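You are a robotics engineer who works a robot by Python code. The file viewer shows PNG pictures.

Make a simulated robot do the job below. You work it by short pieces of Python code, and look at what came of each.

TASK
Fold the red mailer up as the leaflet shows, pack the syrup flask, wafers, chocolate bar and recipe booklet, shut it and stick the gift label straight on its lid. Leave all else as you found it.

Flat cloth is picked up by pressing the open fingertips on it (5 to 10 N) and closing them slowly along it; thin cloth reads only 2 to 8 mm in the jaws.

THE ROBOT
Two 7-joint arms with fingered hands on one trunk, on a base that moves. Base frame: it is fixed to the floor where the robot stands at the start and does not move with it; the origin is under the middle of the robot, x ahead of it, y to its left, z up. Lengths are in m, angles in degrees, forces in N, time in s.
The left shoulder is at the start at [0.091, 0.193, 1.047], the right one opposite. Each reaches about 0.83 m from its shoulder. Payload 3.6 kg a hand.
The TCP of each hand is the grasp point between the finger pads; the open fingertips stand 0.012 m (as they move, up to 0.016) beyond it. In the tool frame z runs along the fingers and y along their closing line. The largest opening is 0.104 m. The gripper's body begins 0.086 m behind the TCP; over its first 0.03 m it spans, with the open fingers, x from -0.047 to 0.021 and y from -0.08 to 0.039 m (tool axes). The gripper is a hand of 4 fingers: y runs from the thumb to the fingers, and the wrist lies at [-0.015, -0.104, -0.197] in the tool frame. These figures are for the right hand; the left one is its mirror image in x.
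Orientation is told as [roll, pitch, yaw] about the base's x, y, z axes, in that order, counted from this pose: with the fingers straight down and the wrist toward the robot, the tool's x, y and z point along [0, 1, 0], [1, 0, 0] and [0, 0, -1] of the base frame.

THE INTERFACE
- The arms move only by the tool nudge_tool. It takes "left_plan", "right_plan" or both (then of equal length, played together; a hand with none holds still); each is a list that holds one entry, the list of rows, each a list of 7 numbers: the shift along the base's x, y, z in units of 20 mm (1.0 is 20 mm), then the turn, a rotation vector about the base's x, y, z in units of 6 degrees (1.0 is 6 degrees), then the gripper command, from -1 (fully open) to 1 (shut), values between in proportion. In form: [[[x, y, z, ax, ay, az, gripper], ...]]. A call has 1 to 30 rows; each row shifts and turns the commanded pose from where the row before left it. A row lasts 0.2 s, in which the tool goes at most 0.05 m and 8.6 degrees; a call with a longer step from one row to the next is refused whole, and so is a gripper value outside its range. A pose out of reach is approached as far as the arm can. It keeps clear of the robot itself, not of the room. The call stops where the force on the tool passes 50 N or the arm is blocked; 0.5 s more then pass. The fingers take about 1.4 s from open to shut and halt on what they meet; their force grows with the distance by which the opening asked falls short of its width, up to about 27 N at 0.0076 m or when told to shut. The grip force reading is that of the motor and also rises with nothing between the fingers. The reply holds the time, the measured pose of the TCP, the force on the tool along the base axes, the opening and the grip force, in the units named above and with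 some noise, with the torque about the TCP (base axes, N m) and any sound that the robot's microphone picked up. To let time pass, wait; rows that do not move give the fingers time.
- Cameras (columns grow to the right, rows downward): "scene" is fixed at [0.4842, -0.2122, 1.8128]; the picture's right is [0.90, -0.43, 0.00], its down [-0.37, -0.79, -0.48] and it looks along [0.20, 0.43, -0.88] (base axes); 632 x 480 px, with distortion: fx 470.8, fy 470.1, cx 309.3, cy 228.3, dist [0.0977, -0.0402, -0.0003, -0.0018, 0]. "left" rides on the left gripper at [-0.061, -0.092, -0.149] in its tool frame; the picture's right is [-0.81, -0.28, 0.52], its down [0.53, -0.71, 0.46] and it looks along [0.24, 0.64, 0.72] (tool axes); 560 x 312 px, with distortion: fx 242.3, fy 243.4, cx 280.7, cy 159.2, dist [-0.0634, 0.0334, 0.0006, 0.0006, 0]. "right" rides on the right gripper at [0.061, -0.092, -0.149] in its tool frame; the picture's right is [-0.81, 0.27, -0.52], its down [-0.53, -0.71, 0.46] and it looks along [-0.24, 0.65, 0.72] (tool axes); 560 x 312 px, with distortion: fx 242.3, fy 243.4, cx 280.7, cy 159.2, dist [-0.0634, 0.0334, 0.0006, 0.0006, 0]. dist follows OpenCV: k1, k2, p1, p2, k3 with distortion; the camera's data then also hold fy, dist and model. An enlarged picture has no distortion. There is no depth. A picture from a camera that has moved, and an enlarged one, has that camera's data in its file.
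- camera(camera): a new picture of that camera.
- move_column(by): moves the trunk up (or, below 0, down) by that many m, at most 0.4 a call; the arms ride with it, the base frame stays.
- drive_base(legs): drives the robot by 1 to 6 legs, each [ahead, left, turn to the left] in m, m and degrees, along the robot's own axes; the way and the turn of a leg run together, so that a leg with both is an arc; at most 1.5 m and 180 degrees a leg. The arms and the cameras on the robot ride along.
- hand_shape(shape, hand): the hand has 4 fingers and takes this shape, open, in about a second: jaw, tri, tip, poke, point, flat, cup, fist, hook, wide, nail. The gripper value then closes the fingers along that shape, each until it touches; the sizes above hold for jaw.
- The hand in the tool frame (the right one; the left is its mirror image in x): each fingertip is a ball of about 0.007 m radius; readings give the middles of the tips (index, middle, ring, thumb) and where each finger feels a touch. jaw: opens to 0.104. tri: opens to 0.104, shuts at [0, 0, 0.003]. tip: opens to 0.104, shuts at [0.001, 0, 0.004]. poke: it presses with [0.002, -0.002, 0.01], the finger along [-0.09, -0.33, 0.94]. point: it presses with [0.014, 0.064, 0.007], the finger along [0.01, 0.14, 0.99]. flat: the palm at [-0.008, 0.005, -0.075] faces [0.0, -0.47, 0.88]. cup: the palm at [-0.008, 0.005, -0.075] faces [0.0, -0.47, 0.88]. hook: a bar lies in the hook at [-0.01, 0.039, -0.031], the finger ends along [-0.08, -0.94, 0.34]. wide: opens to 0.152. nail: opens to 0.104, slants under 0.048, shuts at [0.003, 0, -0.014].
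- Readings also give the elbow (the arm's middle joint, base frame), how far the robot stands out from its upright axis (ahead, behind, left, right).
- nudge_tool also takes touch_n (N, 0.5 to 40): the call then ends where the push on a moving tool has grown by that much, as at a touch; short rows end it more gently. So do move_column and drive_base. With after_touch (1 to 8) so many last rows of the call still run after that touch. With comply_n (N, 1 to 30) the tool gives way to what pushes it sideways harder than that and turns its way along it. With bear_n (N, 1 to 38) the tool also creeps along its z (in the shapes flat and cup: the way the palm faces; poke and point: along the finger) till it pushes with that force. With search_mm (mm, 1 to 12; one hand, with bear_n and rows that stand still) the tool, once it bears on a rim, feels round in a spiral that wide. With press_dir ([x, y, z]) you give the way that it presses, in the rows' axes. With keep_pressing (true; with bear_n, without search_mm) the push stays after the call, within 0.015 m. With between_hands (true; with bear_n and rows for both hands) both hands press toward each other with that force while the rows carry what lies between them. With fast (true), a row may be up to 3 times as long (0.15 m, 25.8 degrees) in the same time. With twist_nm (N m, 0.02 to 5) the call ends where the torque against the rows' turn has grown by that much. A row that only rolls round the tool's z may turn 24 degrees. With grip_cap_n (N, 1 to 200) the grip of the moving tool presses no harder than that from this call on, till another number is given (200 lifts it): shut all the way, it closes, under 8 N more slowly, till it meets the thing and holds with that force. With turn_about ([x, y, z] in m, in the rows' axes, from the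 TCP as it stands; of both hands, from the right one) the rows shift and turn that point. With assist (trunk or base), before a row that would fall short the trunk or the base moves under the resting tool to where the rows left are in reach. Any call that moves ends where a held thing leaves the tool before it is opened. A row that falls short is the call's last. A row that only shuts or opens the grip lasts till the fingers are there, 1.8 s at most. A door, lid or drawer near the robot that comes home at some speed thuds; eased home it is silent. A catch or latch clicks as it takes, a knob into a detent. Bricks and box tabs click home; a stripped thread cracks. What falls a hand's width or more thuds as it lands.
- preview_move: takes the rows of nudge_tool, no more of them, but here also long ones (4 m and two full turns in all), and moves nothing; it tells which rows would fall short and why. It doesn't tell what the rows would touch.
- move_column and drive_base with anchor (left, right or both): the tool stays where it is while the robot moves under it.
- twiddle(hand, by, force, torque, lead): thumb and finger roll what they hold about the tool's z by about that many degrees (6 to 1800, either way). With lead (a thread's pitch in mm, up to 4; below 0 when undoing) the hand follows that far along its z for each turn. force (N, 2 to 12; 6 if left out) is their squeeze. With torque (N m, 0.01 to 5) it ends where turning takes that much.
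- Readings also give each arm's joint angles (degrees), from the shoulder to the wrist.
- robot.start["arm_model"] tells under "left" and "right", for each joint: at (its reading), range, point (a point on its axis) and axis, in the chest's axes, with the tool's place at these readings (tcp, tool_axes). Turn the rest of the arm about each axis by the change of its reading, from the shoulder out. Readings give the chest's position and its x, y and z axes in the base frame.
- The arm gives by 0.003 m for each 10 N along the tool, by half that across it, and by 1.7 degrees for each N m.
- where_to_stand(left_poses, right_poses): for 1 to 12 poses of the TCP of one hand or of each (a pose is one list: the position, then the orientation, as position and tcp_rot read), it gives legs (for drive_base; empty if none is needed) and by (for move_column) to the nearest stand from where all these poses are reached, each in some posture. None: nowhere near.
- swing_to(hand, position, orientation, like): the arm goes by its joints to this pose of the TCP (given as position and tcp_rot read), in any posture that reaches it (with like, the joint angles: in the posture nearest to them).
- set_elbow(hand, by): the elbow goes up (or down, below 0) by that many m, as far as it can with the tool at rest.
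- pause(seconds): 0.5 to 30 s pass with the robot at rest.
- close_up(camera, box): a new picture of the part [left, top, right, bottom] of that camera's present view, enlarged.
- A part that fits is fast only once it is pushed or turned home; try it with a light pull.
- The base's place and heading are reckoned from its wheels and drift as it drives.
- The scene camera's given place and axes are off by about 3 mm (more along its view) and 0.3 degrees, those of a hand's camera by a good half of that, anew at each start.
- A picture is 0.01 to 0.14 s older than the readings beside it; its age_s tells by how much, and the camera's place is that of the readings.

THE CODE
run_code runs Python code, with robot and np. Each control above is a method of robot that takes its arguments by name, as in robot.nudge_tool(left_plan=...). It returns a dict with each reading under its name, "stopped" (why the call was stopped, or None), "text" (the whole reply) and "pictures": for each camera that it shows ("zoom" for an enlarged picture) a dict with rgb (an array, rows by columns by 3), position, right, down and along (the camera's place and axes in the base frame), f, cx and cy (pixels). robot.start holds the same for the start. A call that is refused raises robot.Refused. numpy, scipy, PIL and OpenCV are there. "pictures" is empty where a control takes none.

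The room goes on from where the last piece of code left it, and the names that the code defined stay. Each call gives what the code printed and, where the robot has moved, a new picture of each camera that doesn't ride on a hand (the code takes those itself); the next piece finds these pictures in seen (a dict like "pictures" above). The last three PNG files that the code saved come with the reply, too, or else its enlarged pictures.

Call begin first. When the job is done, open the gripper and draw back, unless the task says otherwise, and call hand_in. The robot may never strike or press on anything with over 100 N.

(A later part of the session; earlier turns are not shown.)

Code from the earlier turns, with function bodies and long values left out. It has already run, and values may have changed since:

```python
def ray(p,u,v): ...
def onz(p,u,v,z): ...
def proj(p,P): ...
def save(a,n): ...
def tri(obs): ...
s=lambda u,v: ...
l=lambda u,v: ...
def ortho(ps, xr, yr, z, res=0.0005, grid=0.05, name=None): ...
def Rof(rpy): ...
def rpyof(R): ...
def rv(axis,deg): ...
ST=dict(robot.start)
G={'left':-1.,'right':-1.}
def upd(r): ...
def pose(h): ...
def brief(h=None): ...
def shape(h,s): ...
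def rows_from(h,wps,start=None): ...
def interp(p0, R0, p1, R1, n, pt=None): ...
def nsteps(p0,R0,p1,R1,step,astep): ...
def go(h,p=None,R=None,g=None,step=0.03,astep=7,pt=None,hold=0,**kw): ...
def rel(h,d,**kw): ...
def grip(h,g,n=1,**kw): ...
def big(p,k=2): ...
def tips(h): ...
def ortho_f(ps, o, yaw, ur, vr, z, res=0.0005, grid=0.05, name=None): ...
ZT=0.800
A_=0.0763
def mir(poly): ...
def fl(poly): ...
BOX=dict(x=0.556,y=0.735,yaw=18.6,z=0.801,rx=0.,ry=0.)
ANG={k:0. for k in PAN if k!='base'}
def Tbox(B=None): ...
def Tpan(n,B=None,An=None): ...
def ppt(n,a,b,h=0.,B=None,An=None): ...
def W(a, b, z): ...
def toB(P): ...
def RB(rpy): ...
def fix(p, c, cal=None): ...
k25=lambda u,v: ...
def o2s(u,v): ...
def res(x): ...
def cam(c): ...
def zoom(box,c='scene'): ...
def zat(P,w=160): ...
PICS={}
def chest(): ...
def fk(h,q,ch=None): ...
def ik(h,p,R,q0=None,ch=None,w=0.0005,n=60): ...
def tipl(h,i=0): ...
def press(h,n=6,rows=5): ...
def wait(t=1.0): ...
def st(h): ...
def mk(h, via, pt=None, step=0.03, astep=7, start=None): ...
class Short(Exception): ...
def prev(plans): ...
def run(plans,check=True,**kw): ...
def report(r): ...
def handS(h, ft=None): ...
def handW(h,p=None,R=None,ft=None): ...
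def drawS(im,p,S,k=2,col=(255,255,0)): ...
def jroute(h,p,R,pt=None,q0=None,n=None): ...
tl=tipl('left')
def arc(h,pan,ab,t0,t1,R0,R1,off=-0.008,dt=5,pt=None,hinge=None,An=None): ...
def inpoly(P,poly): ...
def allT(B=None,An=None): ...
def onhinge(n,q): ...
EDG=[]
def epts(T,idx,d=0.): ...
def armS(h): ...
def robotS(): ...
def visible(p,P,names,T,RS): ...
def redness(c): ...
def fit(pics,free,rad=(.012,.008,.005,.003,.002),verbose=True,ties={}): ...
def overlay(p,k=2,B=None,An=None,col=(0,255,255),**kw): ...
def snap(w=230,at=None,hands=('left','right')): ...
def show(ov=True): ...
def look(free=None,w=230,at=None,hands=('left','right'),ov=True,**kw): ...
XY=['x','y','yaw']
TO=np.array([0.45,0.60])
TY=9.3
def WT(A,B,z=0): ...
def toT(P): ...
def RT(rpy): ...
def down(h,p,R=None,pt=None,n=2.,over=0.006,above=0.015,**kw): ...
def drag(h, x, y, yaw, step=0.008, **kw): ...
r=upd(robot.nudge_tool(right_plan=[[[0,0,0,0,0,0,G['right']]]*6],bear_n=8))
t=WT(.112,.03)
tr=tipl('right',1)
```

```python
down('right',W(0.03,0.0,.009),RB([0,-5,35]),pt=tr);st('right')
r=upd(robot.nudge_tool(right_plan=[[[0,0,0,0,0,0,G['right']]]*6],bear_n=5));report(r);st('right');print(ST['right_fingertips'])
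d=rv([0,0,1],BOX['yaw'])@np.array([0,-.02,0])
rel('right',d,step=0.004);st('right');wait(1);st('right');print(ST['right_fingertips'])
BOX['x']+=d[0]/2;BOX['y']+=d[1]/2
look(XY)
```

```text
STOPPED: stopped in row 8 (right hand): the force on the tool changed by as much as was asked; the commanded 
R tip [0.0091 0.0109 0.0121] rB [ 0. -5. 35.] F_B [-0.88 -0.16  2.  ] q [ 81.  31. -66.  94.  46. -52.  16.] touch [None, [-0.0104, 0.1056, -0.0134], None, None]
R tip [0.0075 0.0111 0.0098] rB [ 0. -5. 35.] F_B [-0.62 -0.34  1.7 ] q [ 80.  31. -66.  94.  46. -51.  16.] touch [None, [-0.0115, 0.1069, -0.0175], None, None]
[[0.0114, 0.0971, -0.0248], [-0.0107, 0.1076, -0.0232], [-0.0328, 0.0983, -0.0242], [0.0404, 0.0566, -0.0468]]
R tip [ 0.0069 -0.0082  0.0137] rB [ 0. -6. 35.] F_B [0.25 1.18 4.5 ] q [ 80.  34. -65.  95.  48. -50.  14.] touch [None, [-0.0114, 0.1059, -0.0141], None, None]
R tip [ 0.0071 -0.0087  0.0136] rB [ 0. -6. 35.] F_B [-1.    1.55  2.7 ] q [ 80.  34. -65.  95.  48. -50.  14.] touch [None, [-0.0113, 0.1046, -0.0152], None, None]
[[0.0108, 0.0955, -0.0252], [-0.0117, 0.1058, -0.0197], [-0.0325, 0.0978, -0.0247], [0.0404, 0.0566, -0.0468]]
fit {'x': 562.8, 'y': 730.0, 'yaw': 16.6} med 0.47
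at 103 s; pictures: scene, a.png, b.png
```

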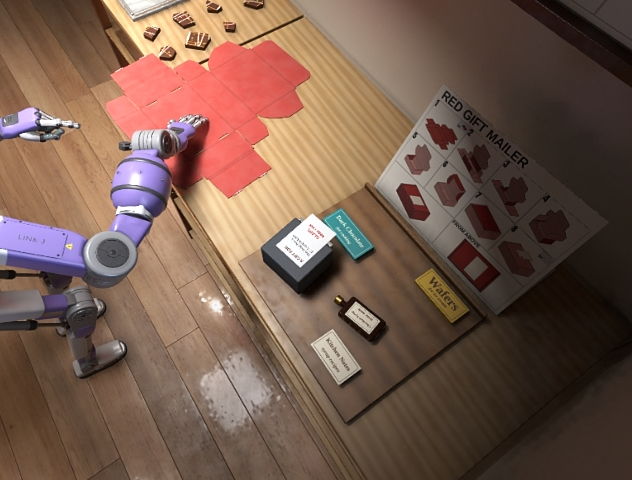

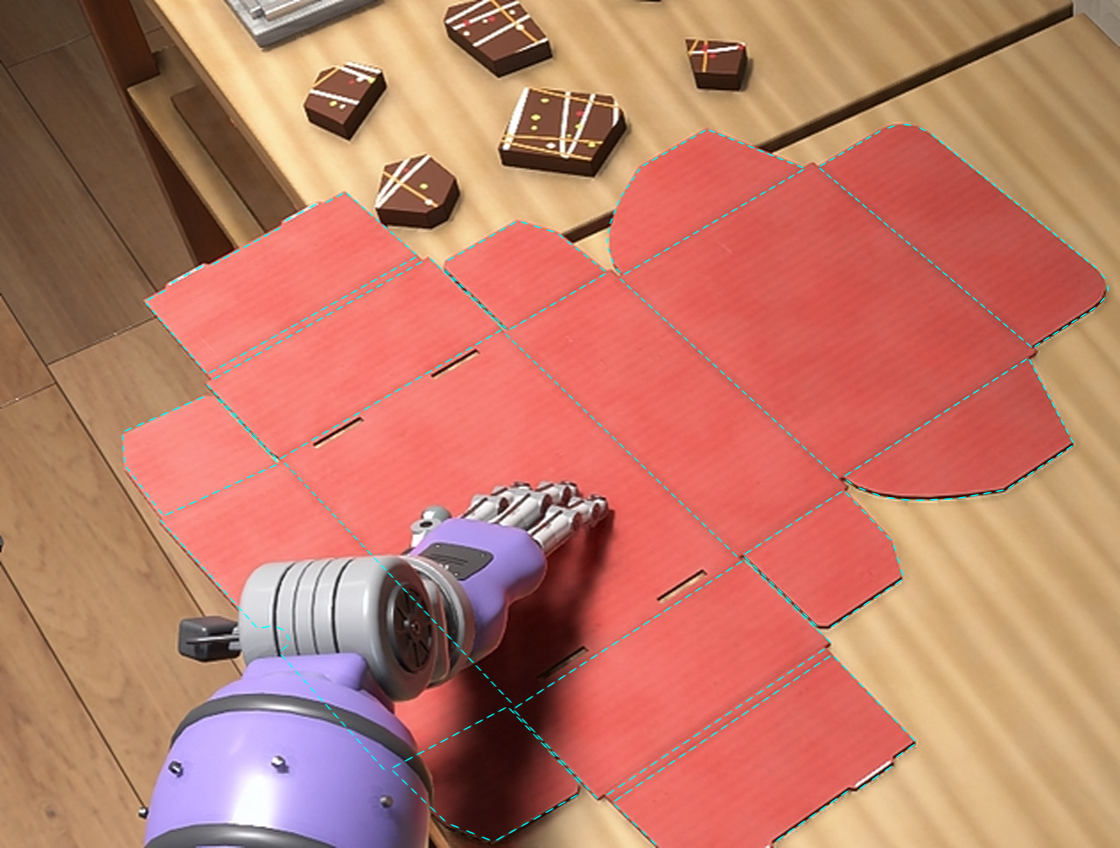

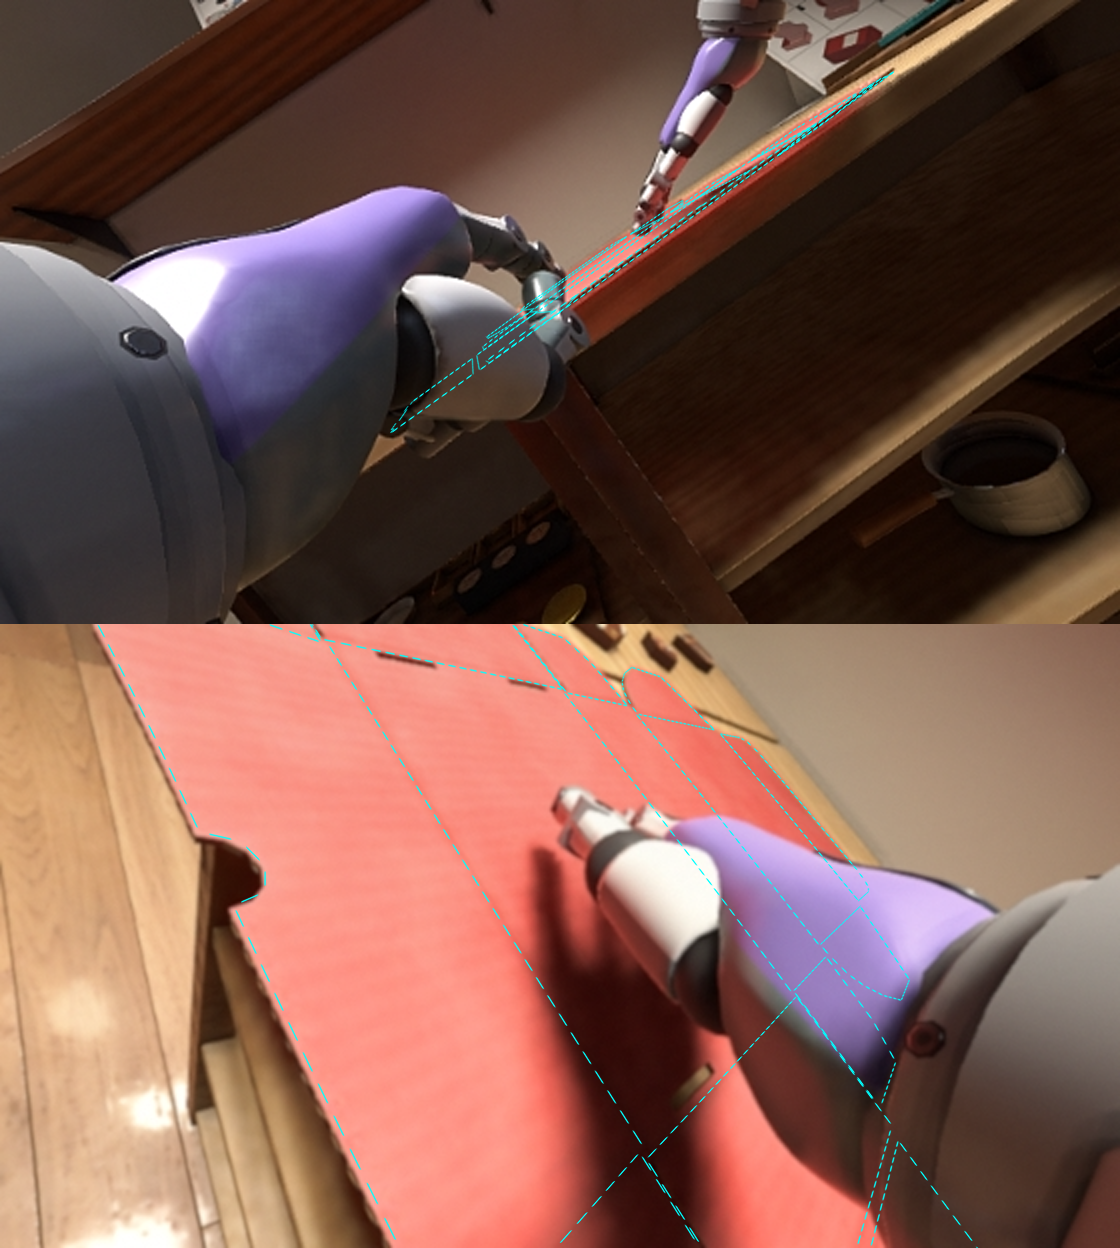

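```python
rel('right',[0,0,0.07],step=0.02)
shape('right','poke');wait(1)
def hold(h,a,b,R,n=8,pt=None,z=.011):
    pt=tipl(h) if pt is None else pt
    go(h,W(a,b,z+.03),R,pt=pt)
    down(h,W(a,b,z),R,pt=pt)
    r=upd(robot.nudge_tool(**{h+'_plan':[[[0,0,0,0,0,0,G[h]]]*8]},bear_n=n));report(r);st(h)
hold('right',-.012,-.035,RB([0,0,55]))
tl=tipl('left')
go('left',W(-.19,.09,.0),RB([0,-50,-25]),pt=tl)
go('left',W(-.175,.085,-.012),pt=tl,step=0.01); go('left',W(-.15,.08,-.012),pt=tl,step=0.005,touch_n=2); st('left')
for t0,t1,p0,p1 in((0,30,-50,-46),(30,60,-46,-42),(60,95,-42,-38)):
    run({'left':arc('left','F',(-A_-.068,.08),t0,t1,RB([0,p0,-25]),RB([0,p1,-25]))},touch_n=6); wait(2); st('left'); st('right')
    ANG['F']=t1+3; snap(); fit(list(PICS.values()),XY+['F'])
show()
```

```text
STOPPED: stopped in row 9 (right hand): the force on the tool changed by as much as was asked; the commanded 
R tip [-0.0075 -0.033   0.0127] rB [-0. -0. 55.] F_B [-4.63 -4.67 14.2 ] q [ 93.  17. -64.  65.  74. -58. -25.] touch [[0.0055, -0.0044, 0.0078], None, None, None]
L tip [-0.1495  0.0795 -0.0126] rB [ -0. -50. -24.] F_B [-0.2  -0.67  0.3 ] q [ 44.  55. -78. 113. -80. -55. 121.] touch None
L tip [-0.1401  0.0778  0.0281] rB [  0. -46. -26.] F_B [-1.43 -0.93 -2.8 ] q [ 46.  60. -75. 124. -67. -52. 110.] touch [[-0.0109, 0.0702, -0.0023], None, None, None]
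R tip [-0.0085 -0.0315  0.0112] rB [-0. -0. 55.] F_B [2.51 1.76 9.8 ] q [ 93.  17. -64.  65.  74. -58. -25.] touch [[0.0066, -0.0091, 0.0073], None, None, None]
fit {'x': 564.6, 'y': 734.3, 'yaw': 16.7, 'F': (30.0, 50)} med 0.37
L tip [-0.1166  0.079   0.0579] rB [  0. -42. -25.] F_B [-2.56 -0.17 -1.7 ] q [ 51.  64. -72. 129. -51. -50. 101.] touch [[-0.0113, 0.0699, 0.0038], None, None, None]
R tip [-0.0109 -0.0336  0.0115] rB [-0. -0. 55.] F_B [ 1.11  0.92 10.9 ] q [ 93.  17. -64.  65.  74. -58. -25.] touch [[0.0066, -0.0066, 0.0078], None, None, None]
fit {'x': 567.0, 'y': 736.0, 'yaw': 15.4, 'F': (57.6, 92)} med 0.44
L tip [-0.0808  0.0822  0.068 ] rB [ -0. -38. -25.] F_B [-2.8  -0.37 -0.2 ] q [ 61.  65. -72. 127. -35. -43.  96.] touch [[-0.0094, 0.0698, 0.0048], None, None, None]
R tip [-0.0124 -0.0358  0.0111] rB [-0. -0. 56.] F_B [3.64 1.9  9.8 ] q [ 93.  17. -64.  65.  74. -58. -25.] touch [[0.0073, -0.0071, 0.007], None, None, None]
fit {'x': 567.7, 'y': 736.1, 'yaw': 14.8, 'F': (95.2, 116)} med 0.4
at 131 s; pictures: scene, a.png, b.png
```

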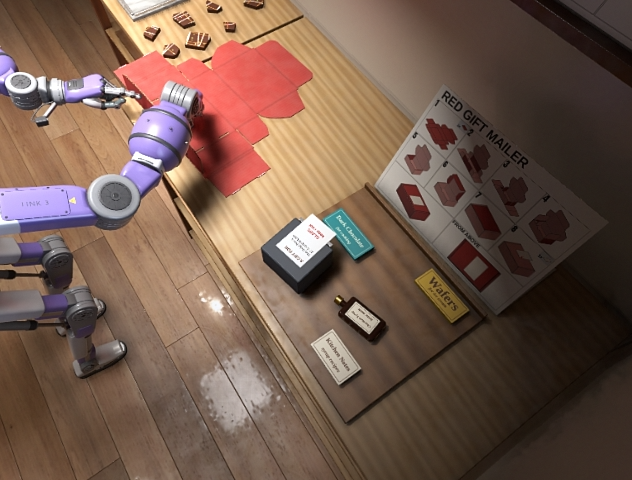

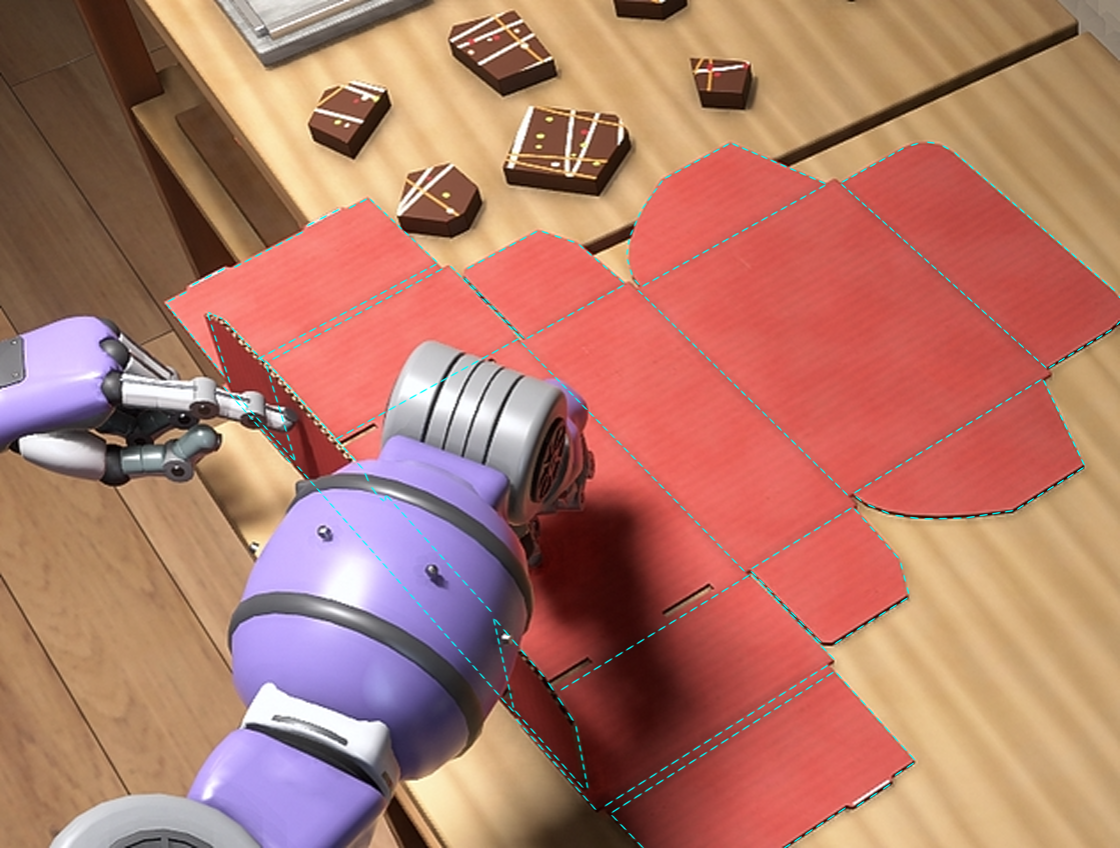

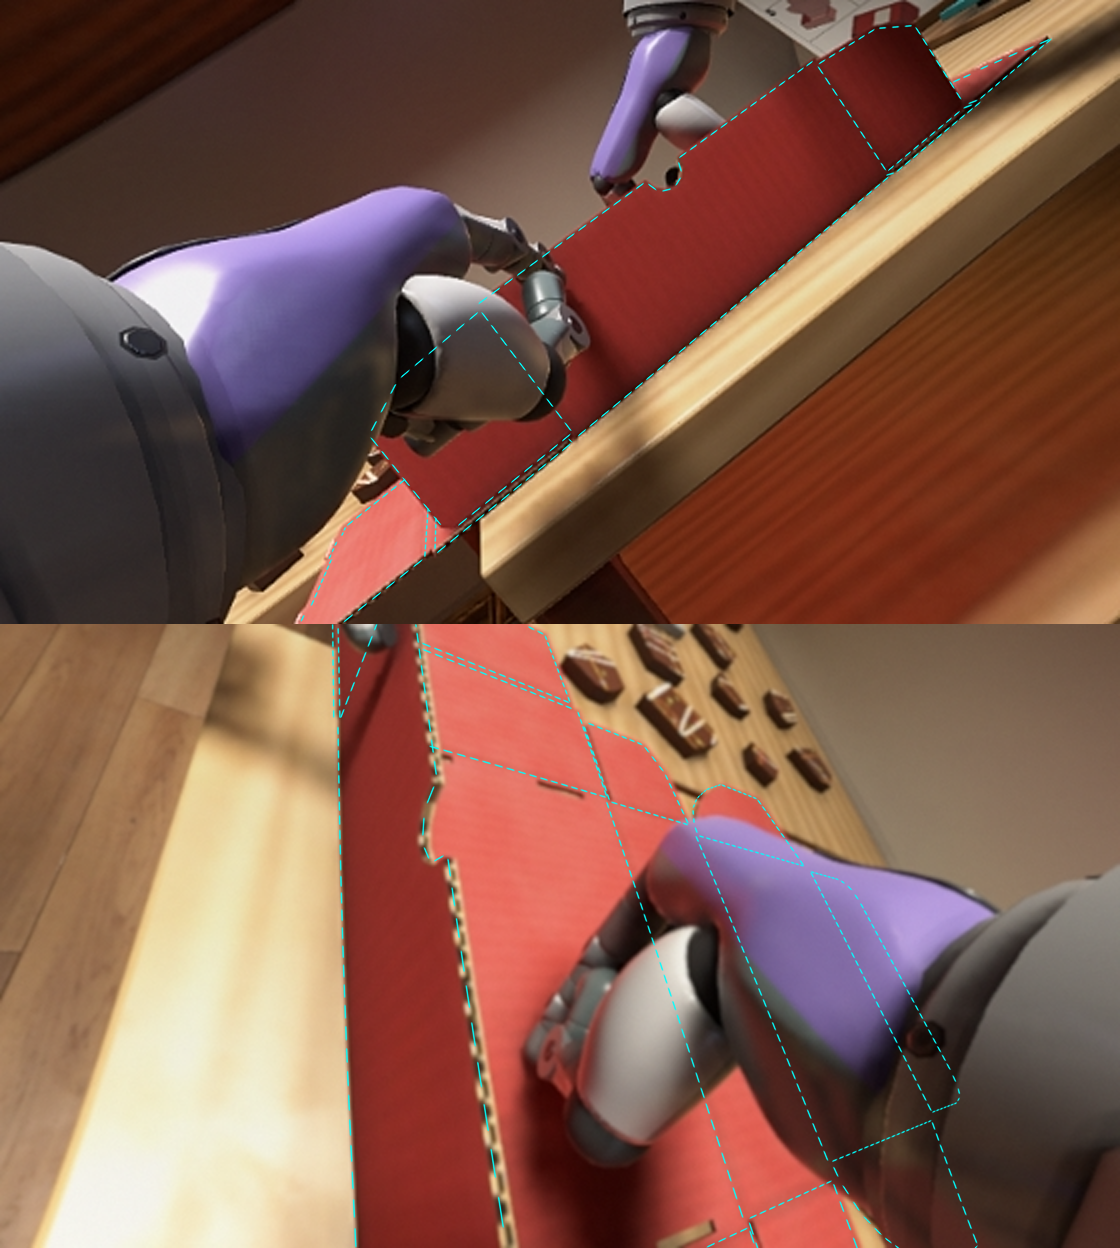

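```python
run({'left':arc('left','F',(-A_-.068,.08),95,45,RB([0,-38,-25]),RB([0,-42,-25]),off=-.012)}); wait(1); st('left'); st('right')
ANG['F']=72; look(XY+['F'],rad=(.02,.012,.008,.005,.003,.002))
wait(10); snap(); fit(list(PICS.values()),XY+['F'])
```

```text
L tip [-0.1298  0.0786  0.0403] rB [ -0. -42. -25.] F_B [-1.07 -0.54  0.  ] q [ 49.  65. -72. 127. -55. -47. 106.] touch None
R tip [-0.0142 -0.0371  0.0116] rB [-0. -0. 57.] F_B [-0.38  0.51 11.3 ] q [ 93.  17. -64.  65.  74. -58. -25.] touch [[0.007, -0.0068, 0.0071], None, None, None]
fit {'x': 568.2, 'y': 736.4, 'yaw': 14.8, 'F': (66.1, 106)} med 0.49
fit {'x': 568.2, 'y': 736.3, 'yaw': 14.8, 'F': (66.1, 106)} med 0.49
at 145 s; pictures: scene, a.png, b.png
```

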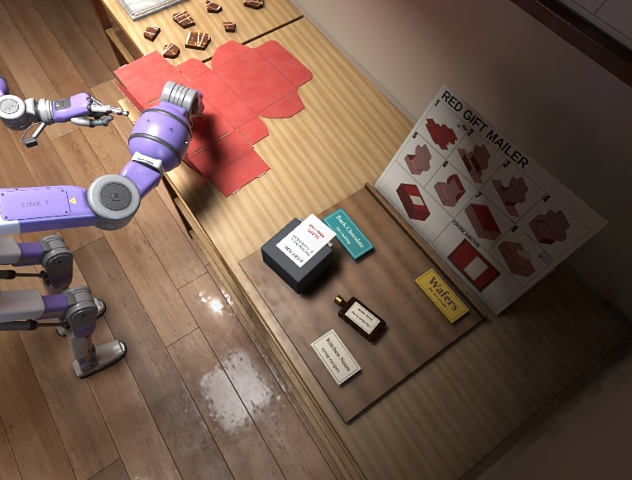

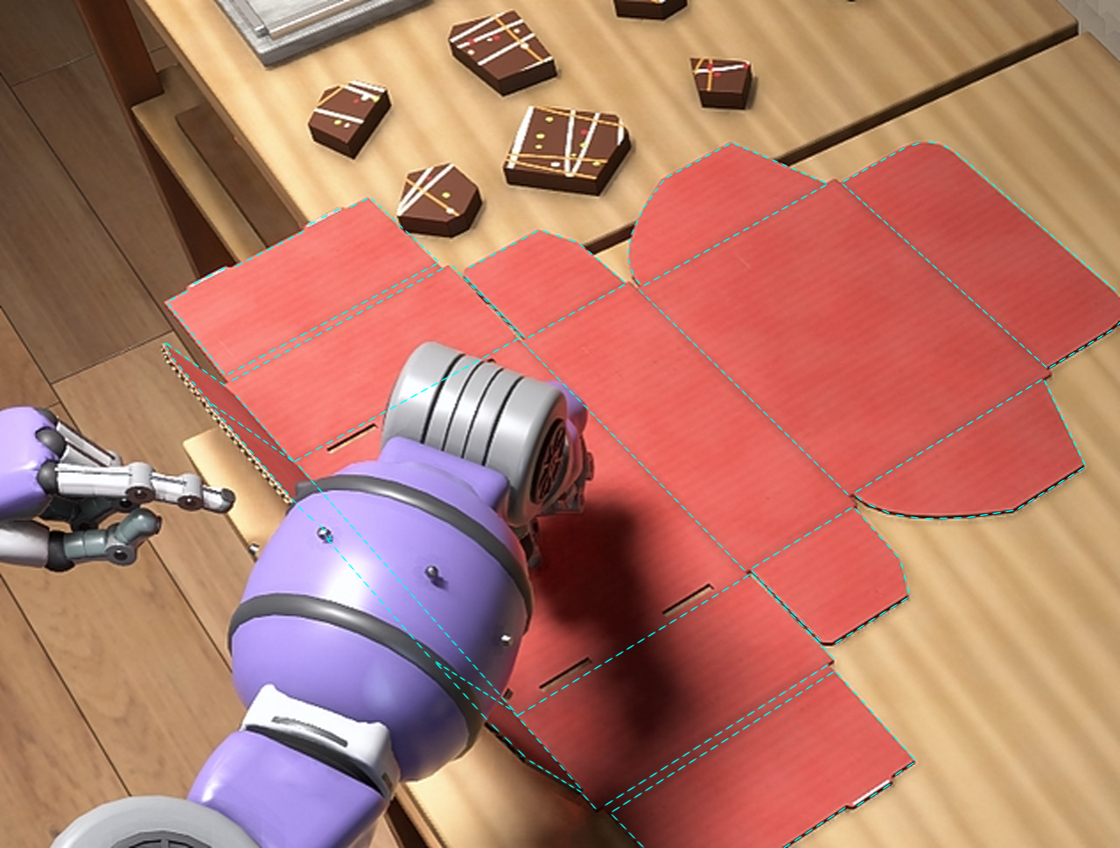

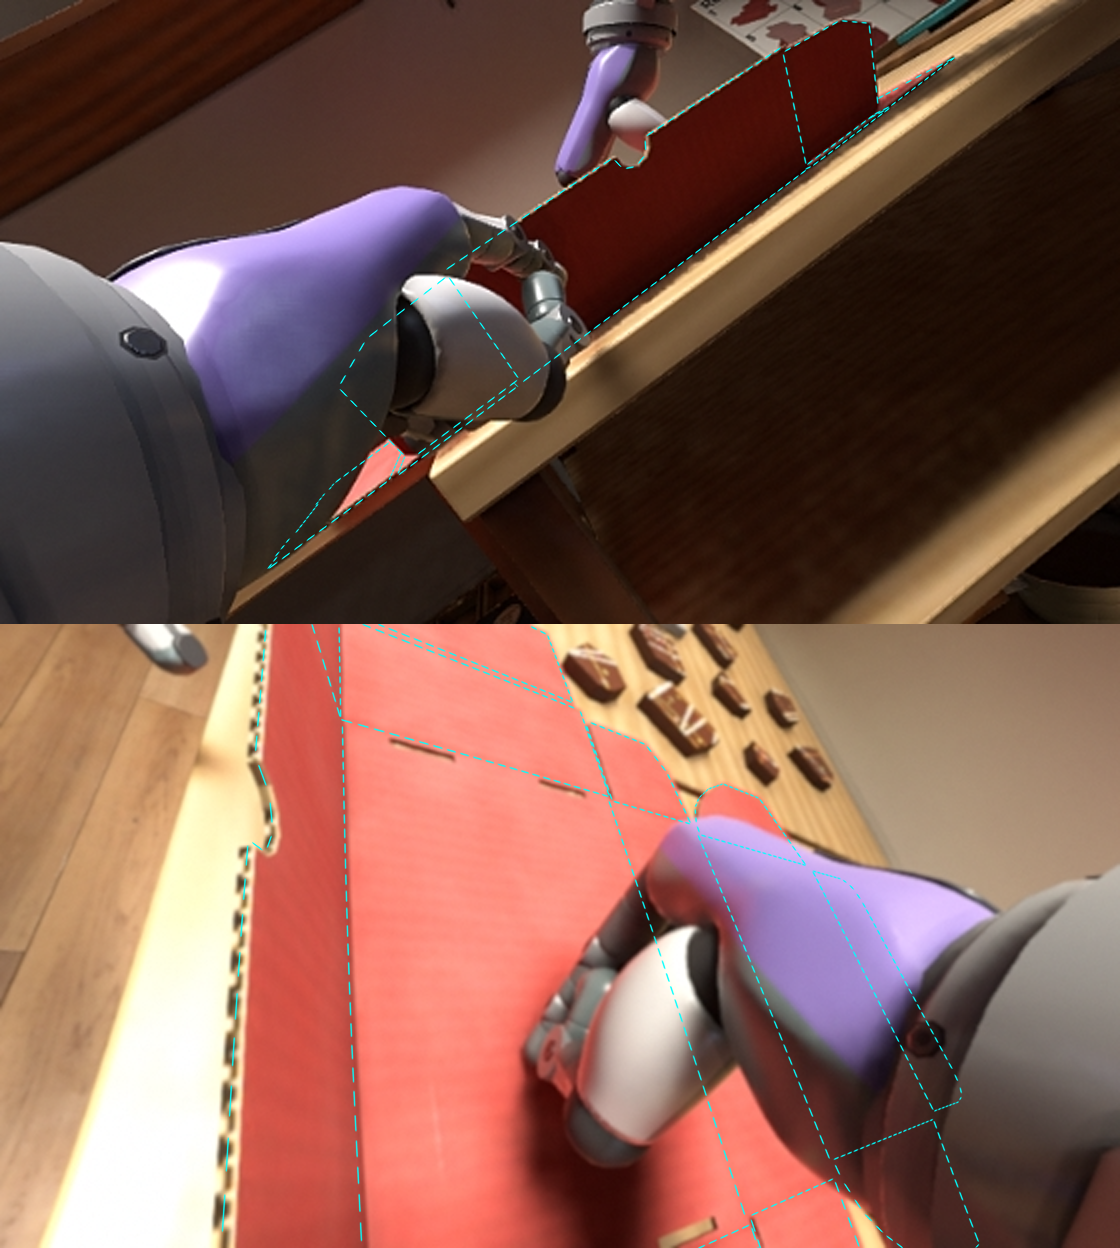

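```python
def goj(h,p,R,pt=None,minz=None,**kw):
    w=jroute(h,p,R,pt)
    if minz is not None:
        mz=min((lambda S:(S[:,2]-S[:,3]).min())(handW(h,a,b)) for a,b,_ in w)-ZT
        if mz<minz: raise Short(f'route too low {mz}')
    return run({h:w},**kw)
rel('right',[0,0,0.12],step=0.02)
go('right',WT(.03,-.25,.22),RT([0,0,35]))
go('left',W(-.17,.07,.07),pt=tl)
shape('left','jaw');grip('left',-0.05)
Rg=RB([0,-24,0]);pg=ppt('F',-A_-.052,.04)
go('left',pg-Rg[:,2]*.05,Rg);st('left');print(ST['left_fingertips'],ST['left_grip_width'])
snap();fit(list(PICS.values()),XY+['F'])
Rg=RB([0,ANG['F']-90,0]);pg=ppt('F',-A_-.052,.04)
go('left',pg,Rg,step=0.008,touch_n=3);st('left')
look(XY+['F'])
```

```text
L tip [-0.0845  0.034   0.1062] rB [ -0. -24.   0.] F_B [ 0.36 -0.61 -0.3 ] q [ 71.  33. -63. 132.  -6. -98.  70.] touch None
[[-0.0055, 0.0348, 0.0027], [0.0115, 0.0349, 0.0035], [0.0271, 0.0349, 0.0007], [-0.0005, -0.0351, 0.0038]] 0.0541
fit {'x': 567.9, 'y': 735.6, 'yaw': 14.8, 'F': (64.1, 137)} med 0.32
L tip [-0.0675  0.0343  0.059 ] rB [ -0. -26.  -0.] F_B [ 0.8  -0.11  0.  ] q [ 67.  34. -65. 124. -13. -88.  73.] touch None
fit {'x': 567.8, 'y': 735.7, 'yaw': 14.8, 'F': (64.5, 126)} med 0.37
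at 157 s; pictures: scene, a.png, b.png
```

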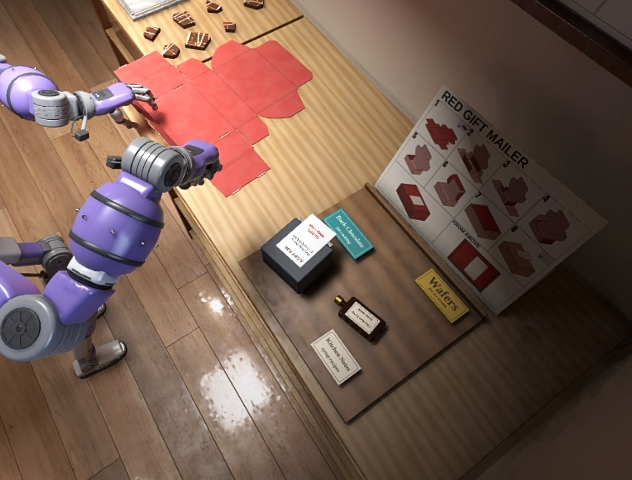

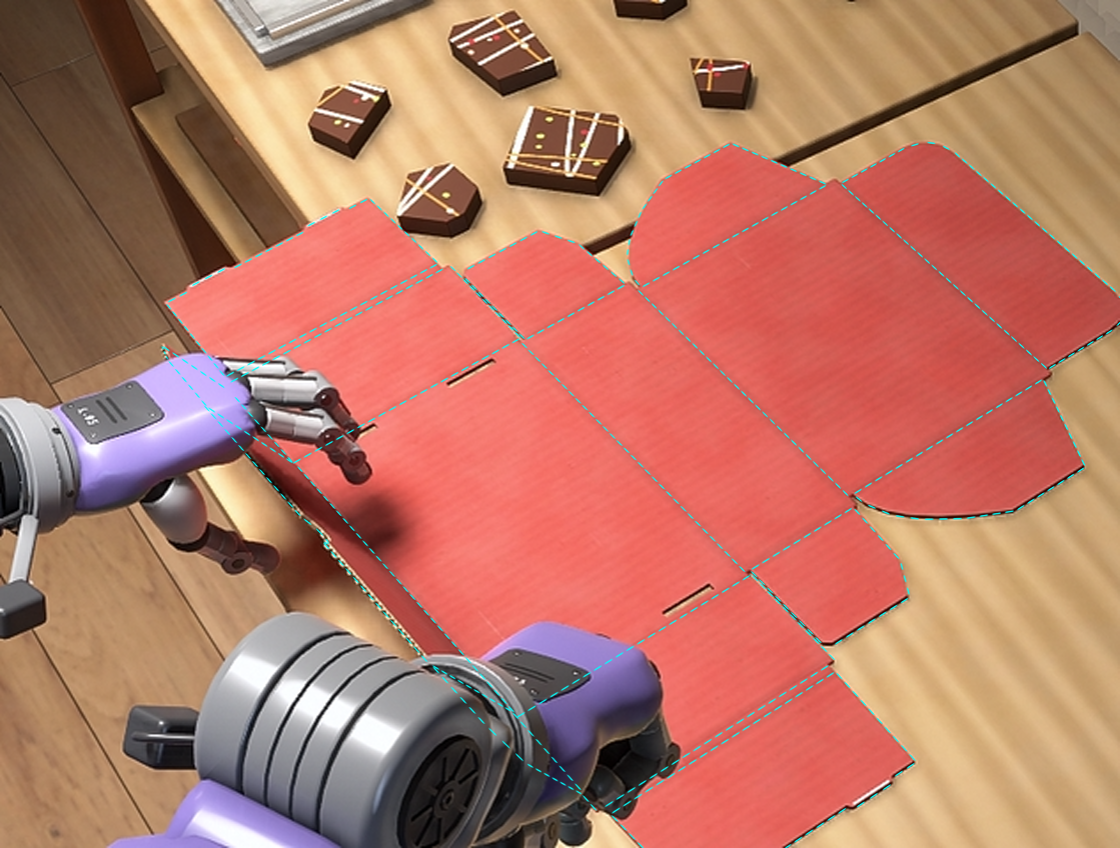

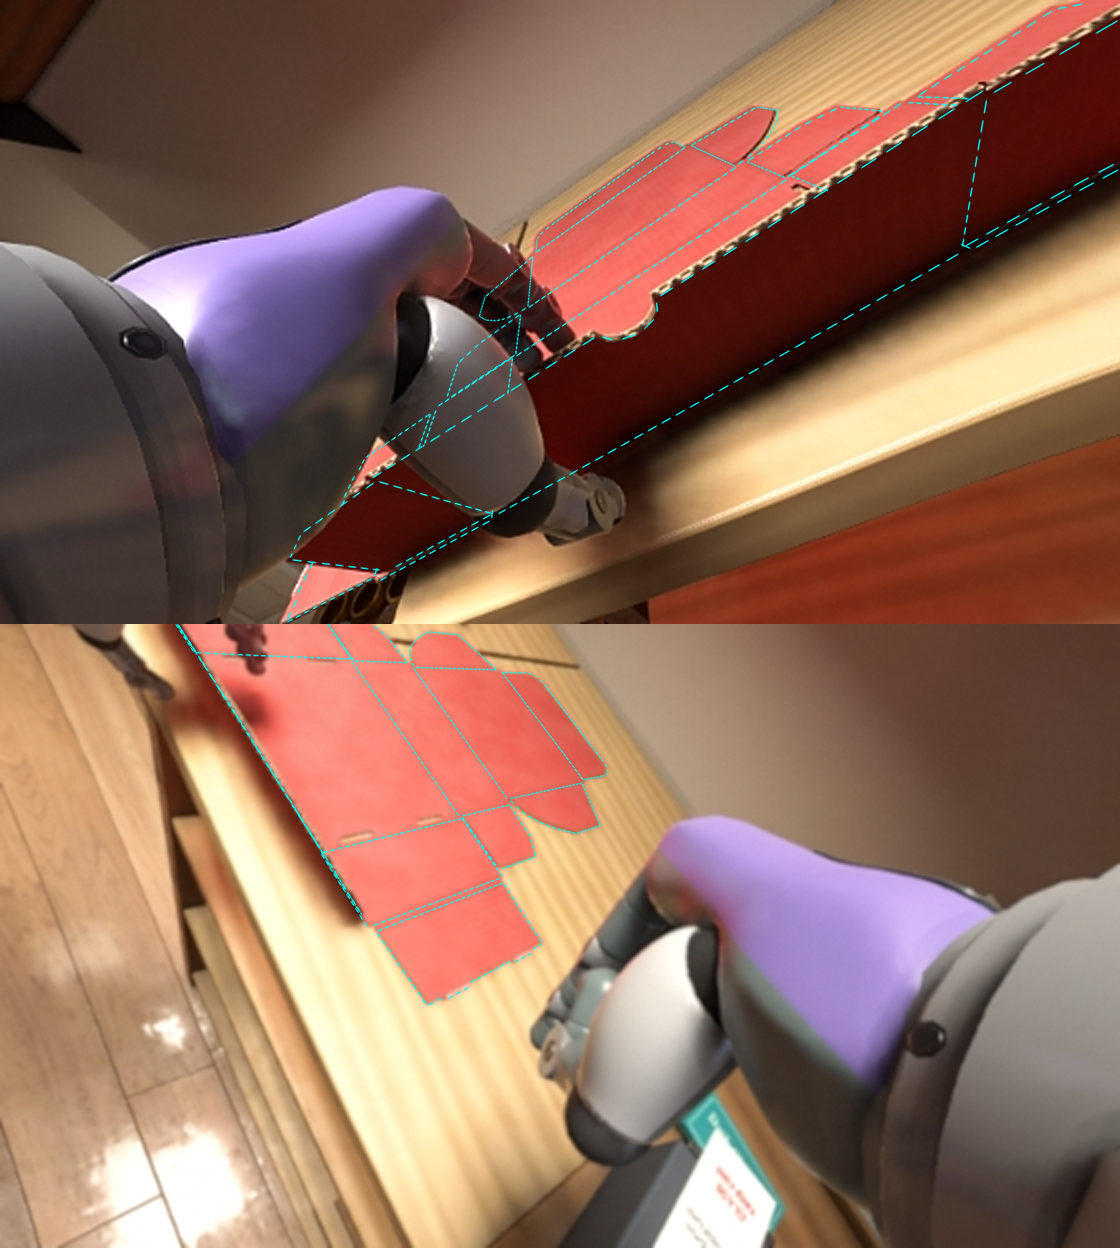

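```python
grip('left',0.7);grip('left',1.0,grip_cap_n=18);brief('left');print(ST['left_fingertips'],ST.get('left_touch'))
rel('left',[0,0,.004],step=.002);st('left')
print(toT(W(0,0,0)))
t=WT(.11,.02)
drag('left',t[0],t[1],BOX['yaw'],step=.008,touch_n=6);st('left')
look(XY+['F','z','rx','ry','B'])
```

```text
L p [0.461, 0.7485, 0.8463] r [-0.1, -25.8, 14.7] F [-0.5, -0.7, 0.1] T [0.05, -0.02, -0.09] w 0.0 gf 17.8 q [66.7, 33.8, -65.2, 124.3, -12.7, -88.3, 73.1]
[[-0.0055, 0.005, 0.004], [0.0114, 0.0058, 0.0033], [0.0283, 0.0049, -0.0002], [-0.0004, -0.0069, 0.0037]] [[-0.0051, 0.0011, 0.0039], [0.0115, 0.0012, 0.0031], [0.0282, 0.0003, 0.0017], [-0.0006, -0.0018, 0.0022]]
L tip [-0.0911  0.0373  0.0499] rB [ -0. -26.  -0.] F_B [-0.1  -0.39 -0.8 ] q [ 68.  34. -66. 125. -12. -89.  74.] touch [[-0.0024, 0.0009, 0.004], [0.0123, 0.0002, 0.0032], [0.0268, -0.0006, 0.0002], [0.0015, -0.0018, 0.0029]]
[0.1382 0.1149 0.    ]
L tip [-0.0959  0.0258  0.052 ] rB [  0. -26.  -0.] F_B [-0.48  0.13 -0.5 ] q [  69.   16.  -72.  119.  -20. -100.   72.] touch [[-0.0133, 0.0001, 0.003], [0.0097, -0.001, 0.0026], [0.0273, -0.001, -0.0002], [-0.0032, -0.0022, 0.0025]]
fit {'x': 554.1, 'y': 634.7, 'yaw': 17.0, 'F': (62.6, 99), 'z': 806.0, 'rx': 0.2, 'ry': 1.1, 'B': (0.8, '')} med 0.31
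at 165 s; pictures: scene, a.png, b.png
```

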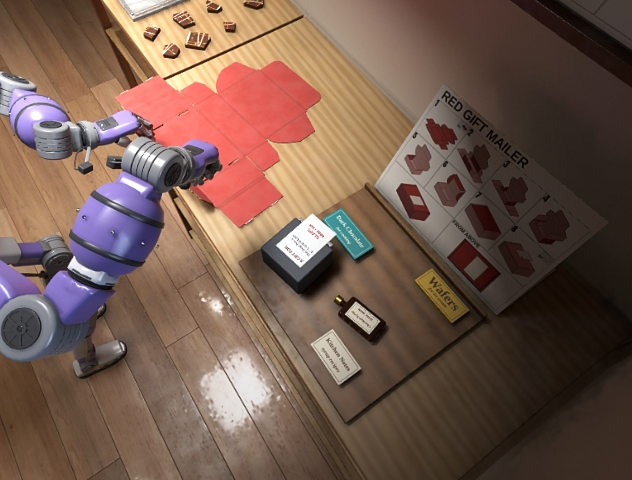

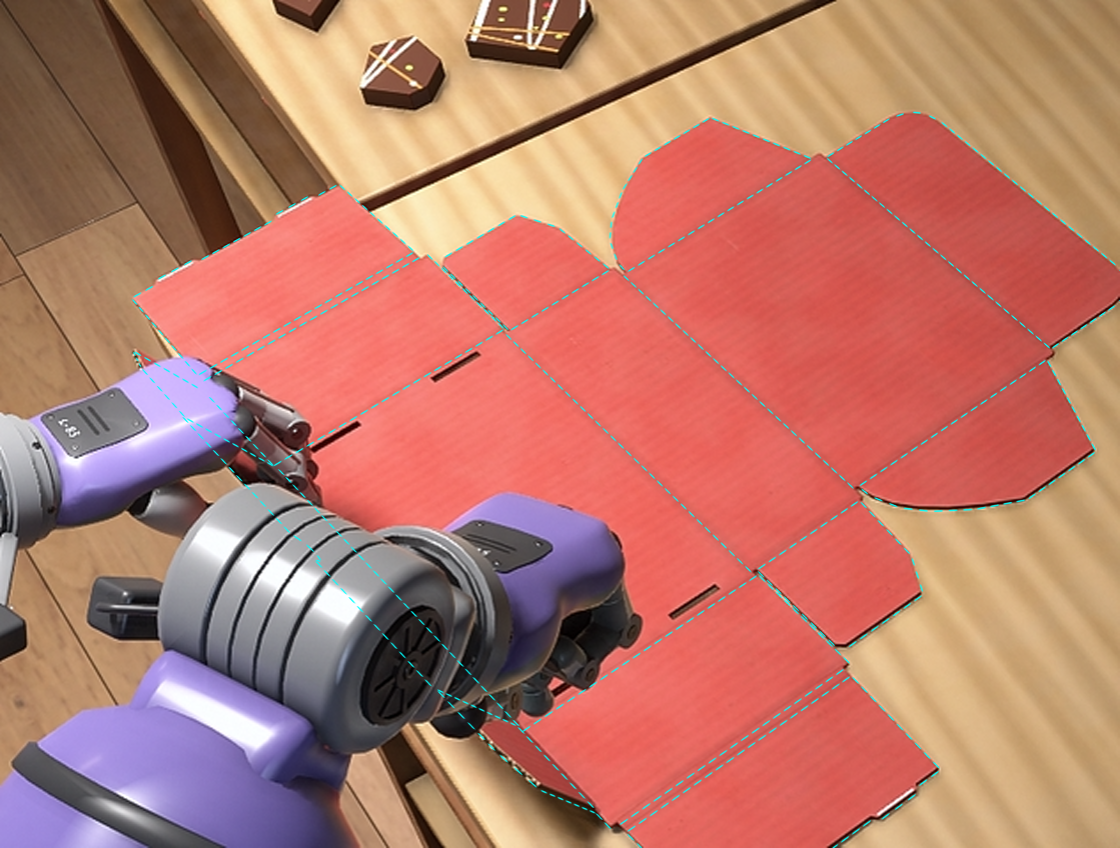

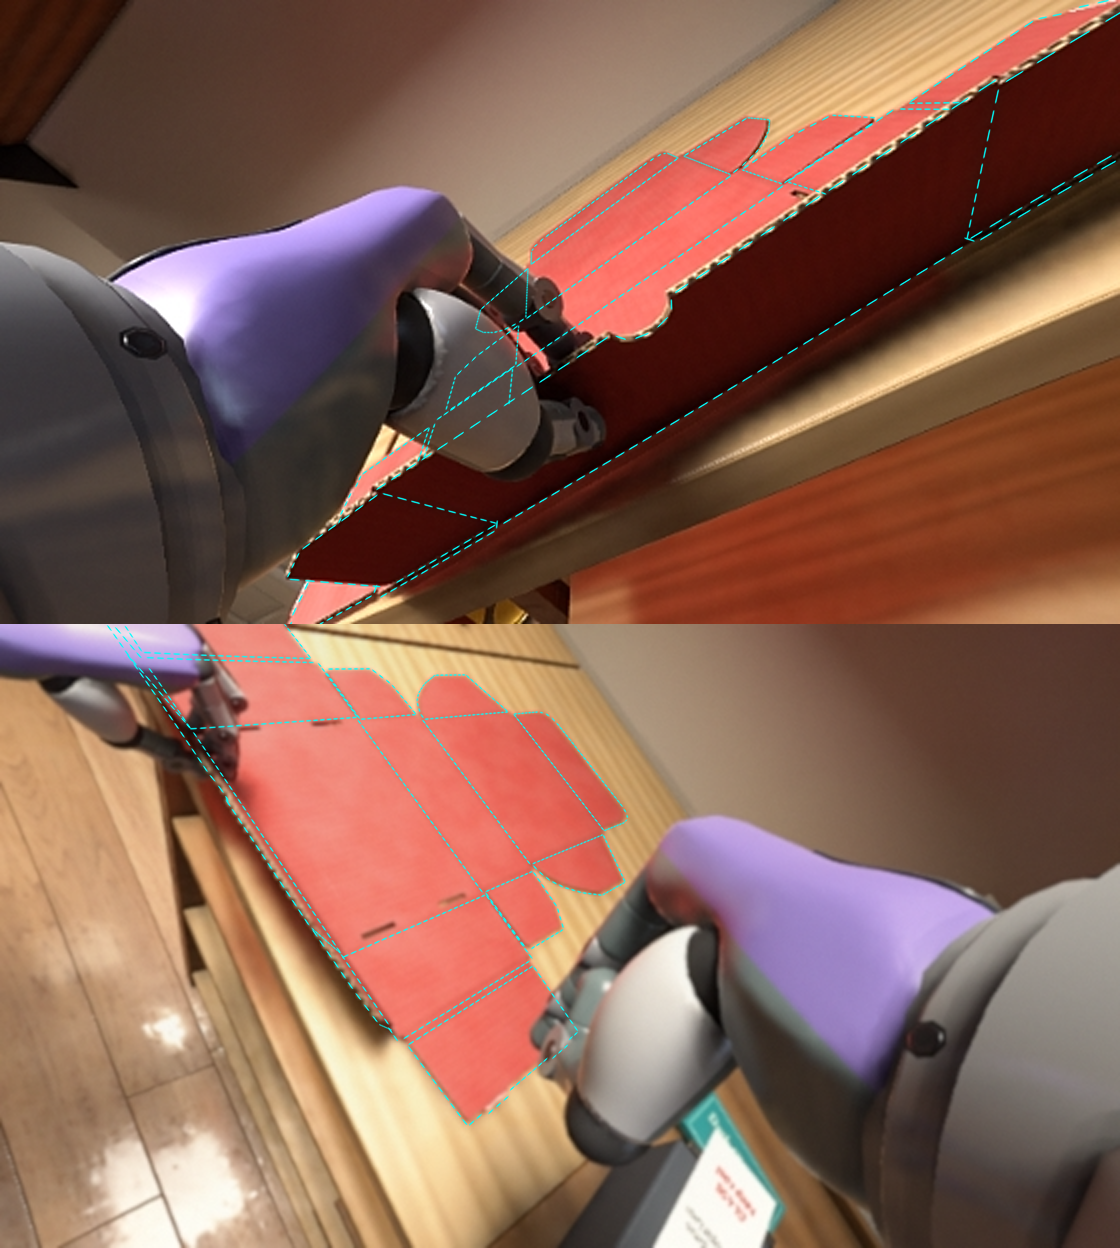

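```python
def extents(B):
    T=allT(B);P=np.array([toT(p) for p in epts(T,np.arange(len(EDG)))])
    m=P[:,0]>.15
    return P[m,1].max().round(3),P[P[:,0]>0,1].min().round(3),P[:,0].min().round(3)
for A,Bc,y in[(.11,.02,0),(.10,.025,-20),(.10,.03,-45),(.092,.055,-65),(.085,.08,-85)]:
    t=WT(A,Bc);print(extents(dict(BOX,x=t[0],y=t[1],yaw=TY+y)))
t=WT(.10,.03);drag('left',t[0],t[1],TY-45,touch_n=6);st('left')
snap();fit(list(PICS.values()),XY+['F','z','rx','ry','B'],rad=(.02,.012,.008,.005,.003));show()
```

```text
(np.float64(0.302), np.float64(-0.262), np.float64(-0.001))
(np.float64(0.307), np.float64(-0.26), np.float64(-0.061))
(np.float64(0.275), np.float64(-0.299), np.float64(-0.145))
(np.float64(0.235), np.float64(-0.321), np.float64(-0.189))
(np.float64(0.202), np.float64(-0.301), np.float64(-0.2))
L tip [-0.0907  0.0382  0.052 ] rB [ -0. -26.  -2.] F_B [-0.15  0.38 -0.5 ] q [ 95.  54. -87. 109.  40. -18.  33.] touch [[-0.0081, 0.0015, 0.0038], [0.0096, -0.0006, 0.003], [0.0266, -0.0024, -0.0018], [-0.0005, -0.0016, 0.0032]]
fit {'x': 557.3, 'y': 654.6, 'yaw': -29.1, 'F': (64.0, 132), 'z': 804.1, 'rx': 0.1, 'ry': 0.8, 'B': (0.8, '')} med 0.33
at 170 s; pictures: scene, a.png, b.png
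```

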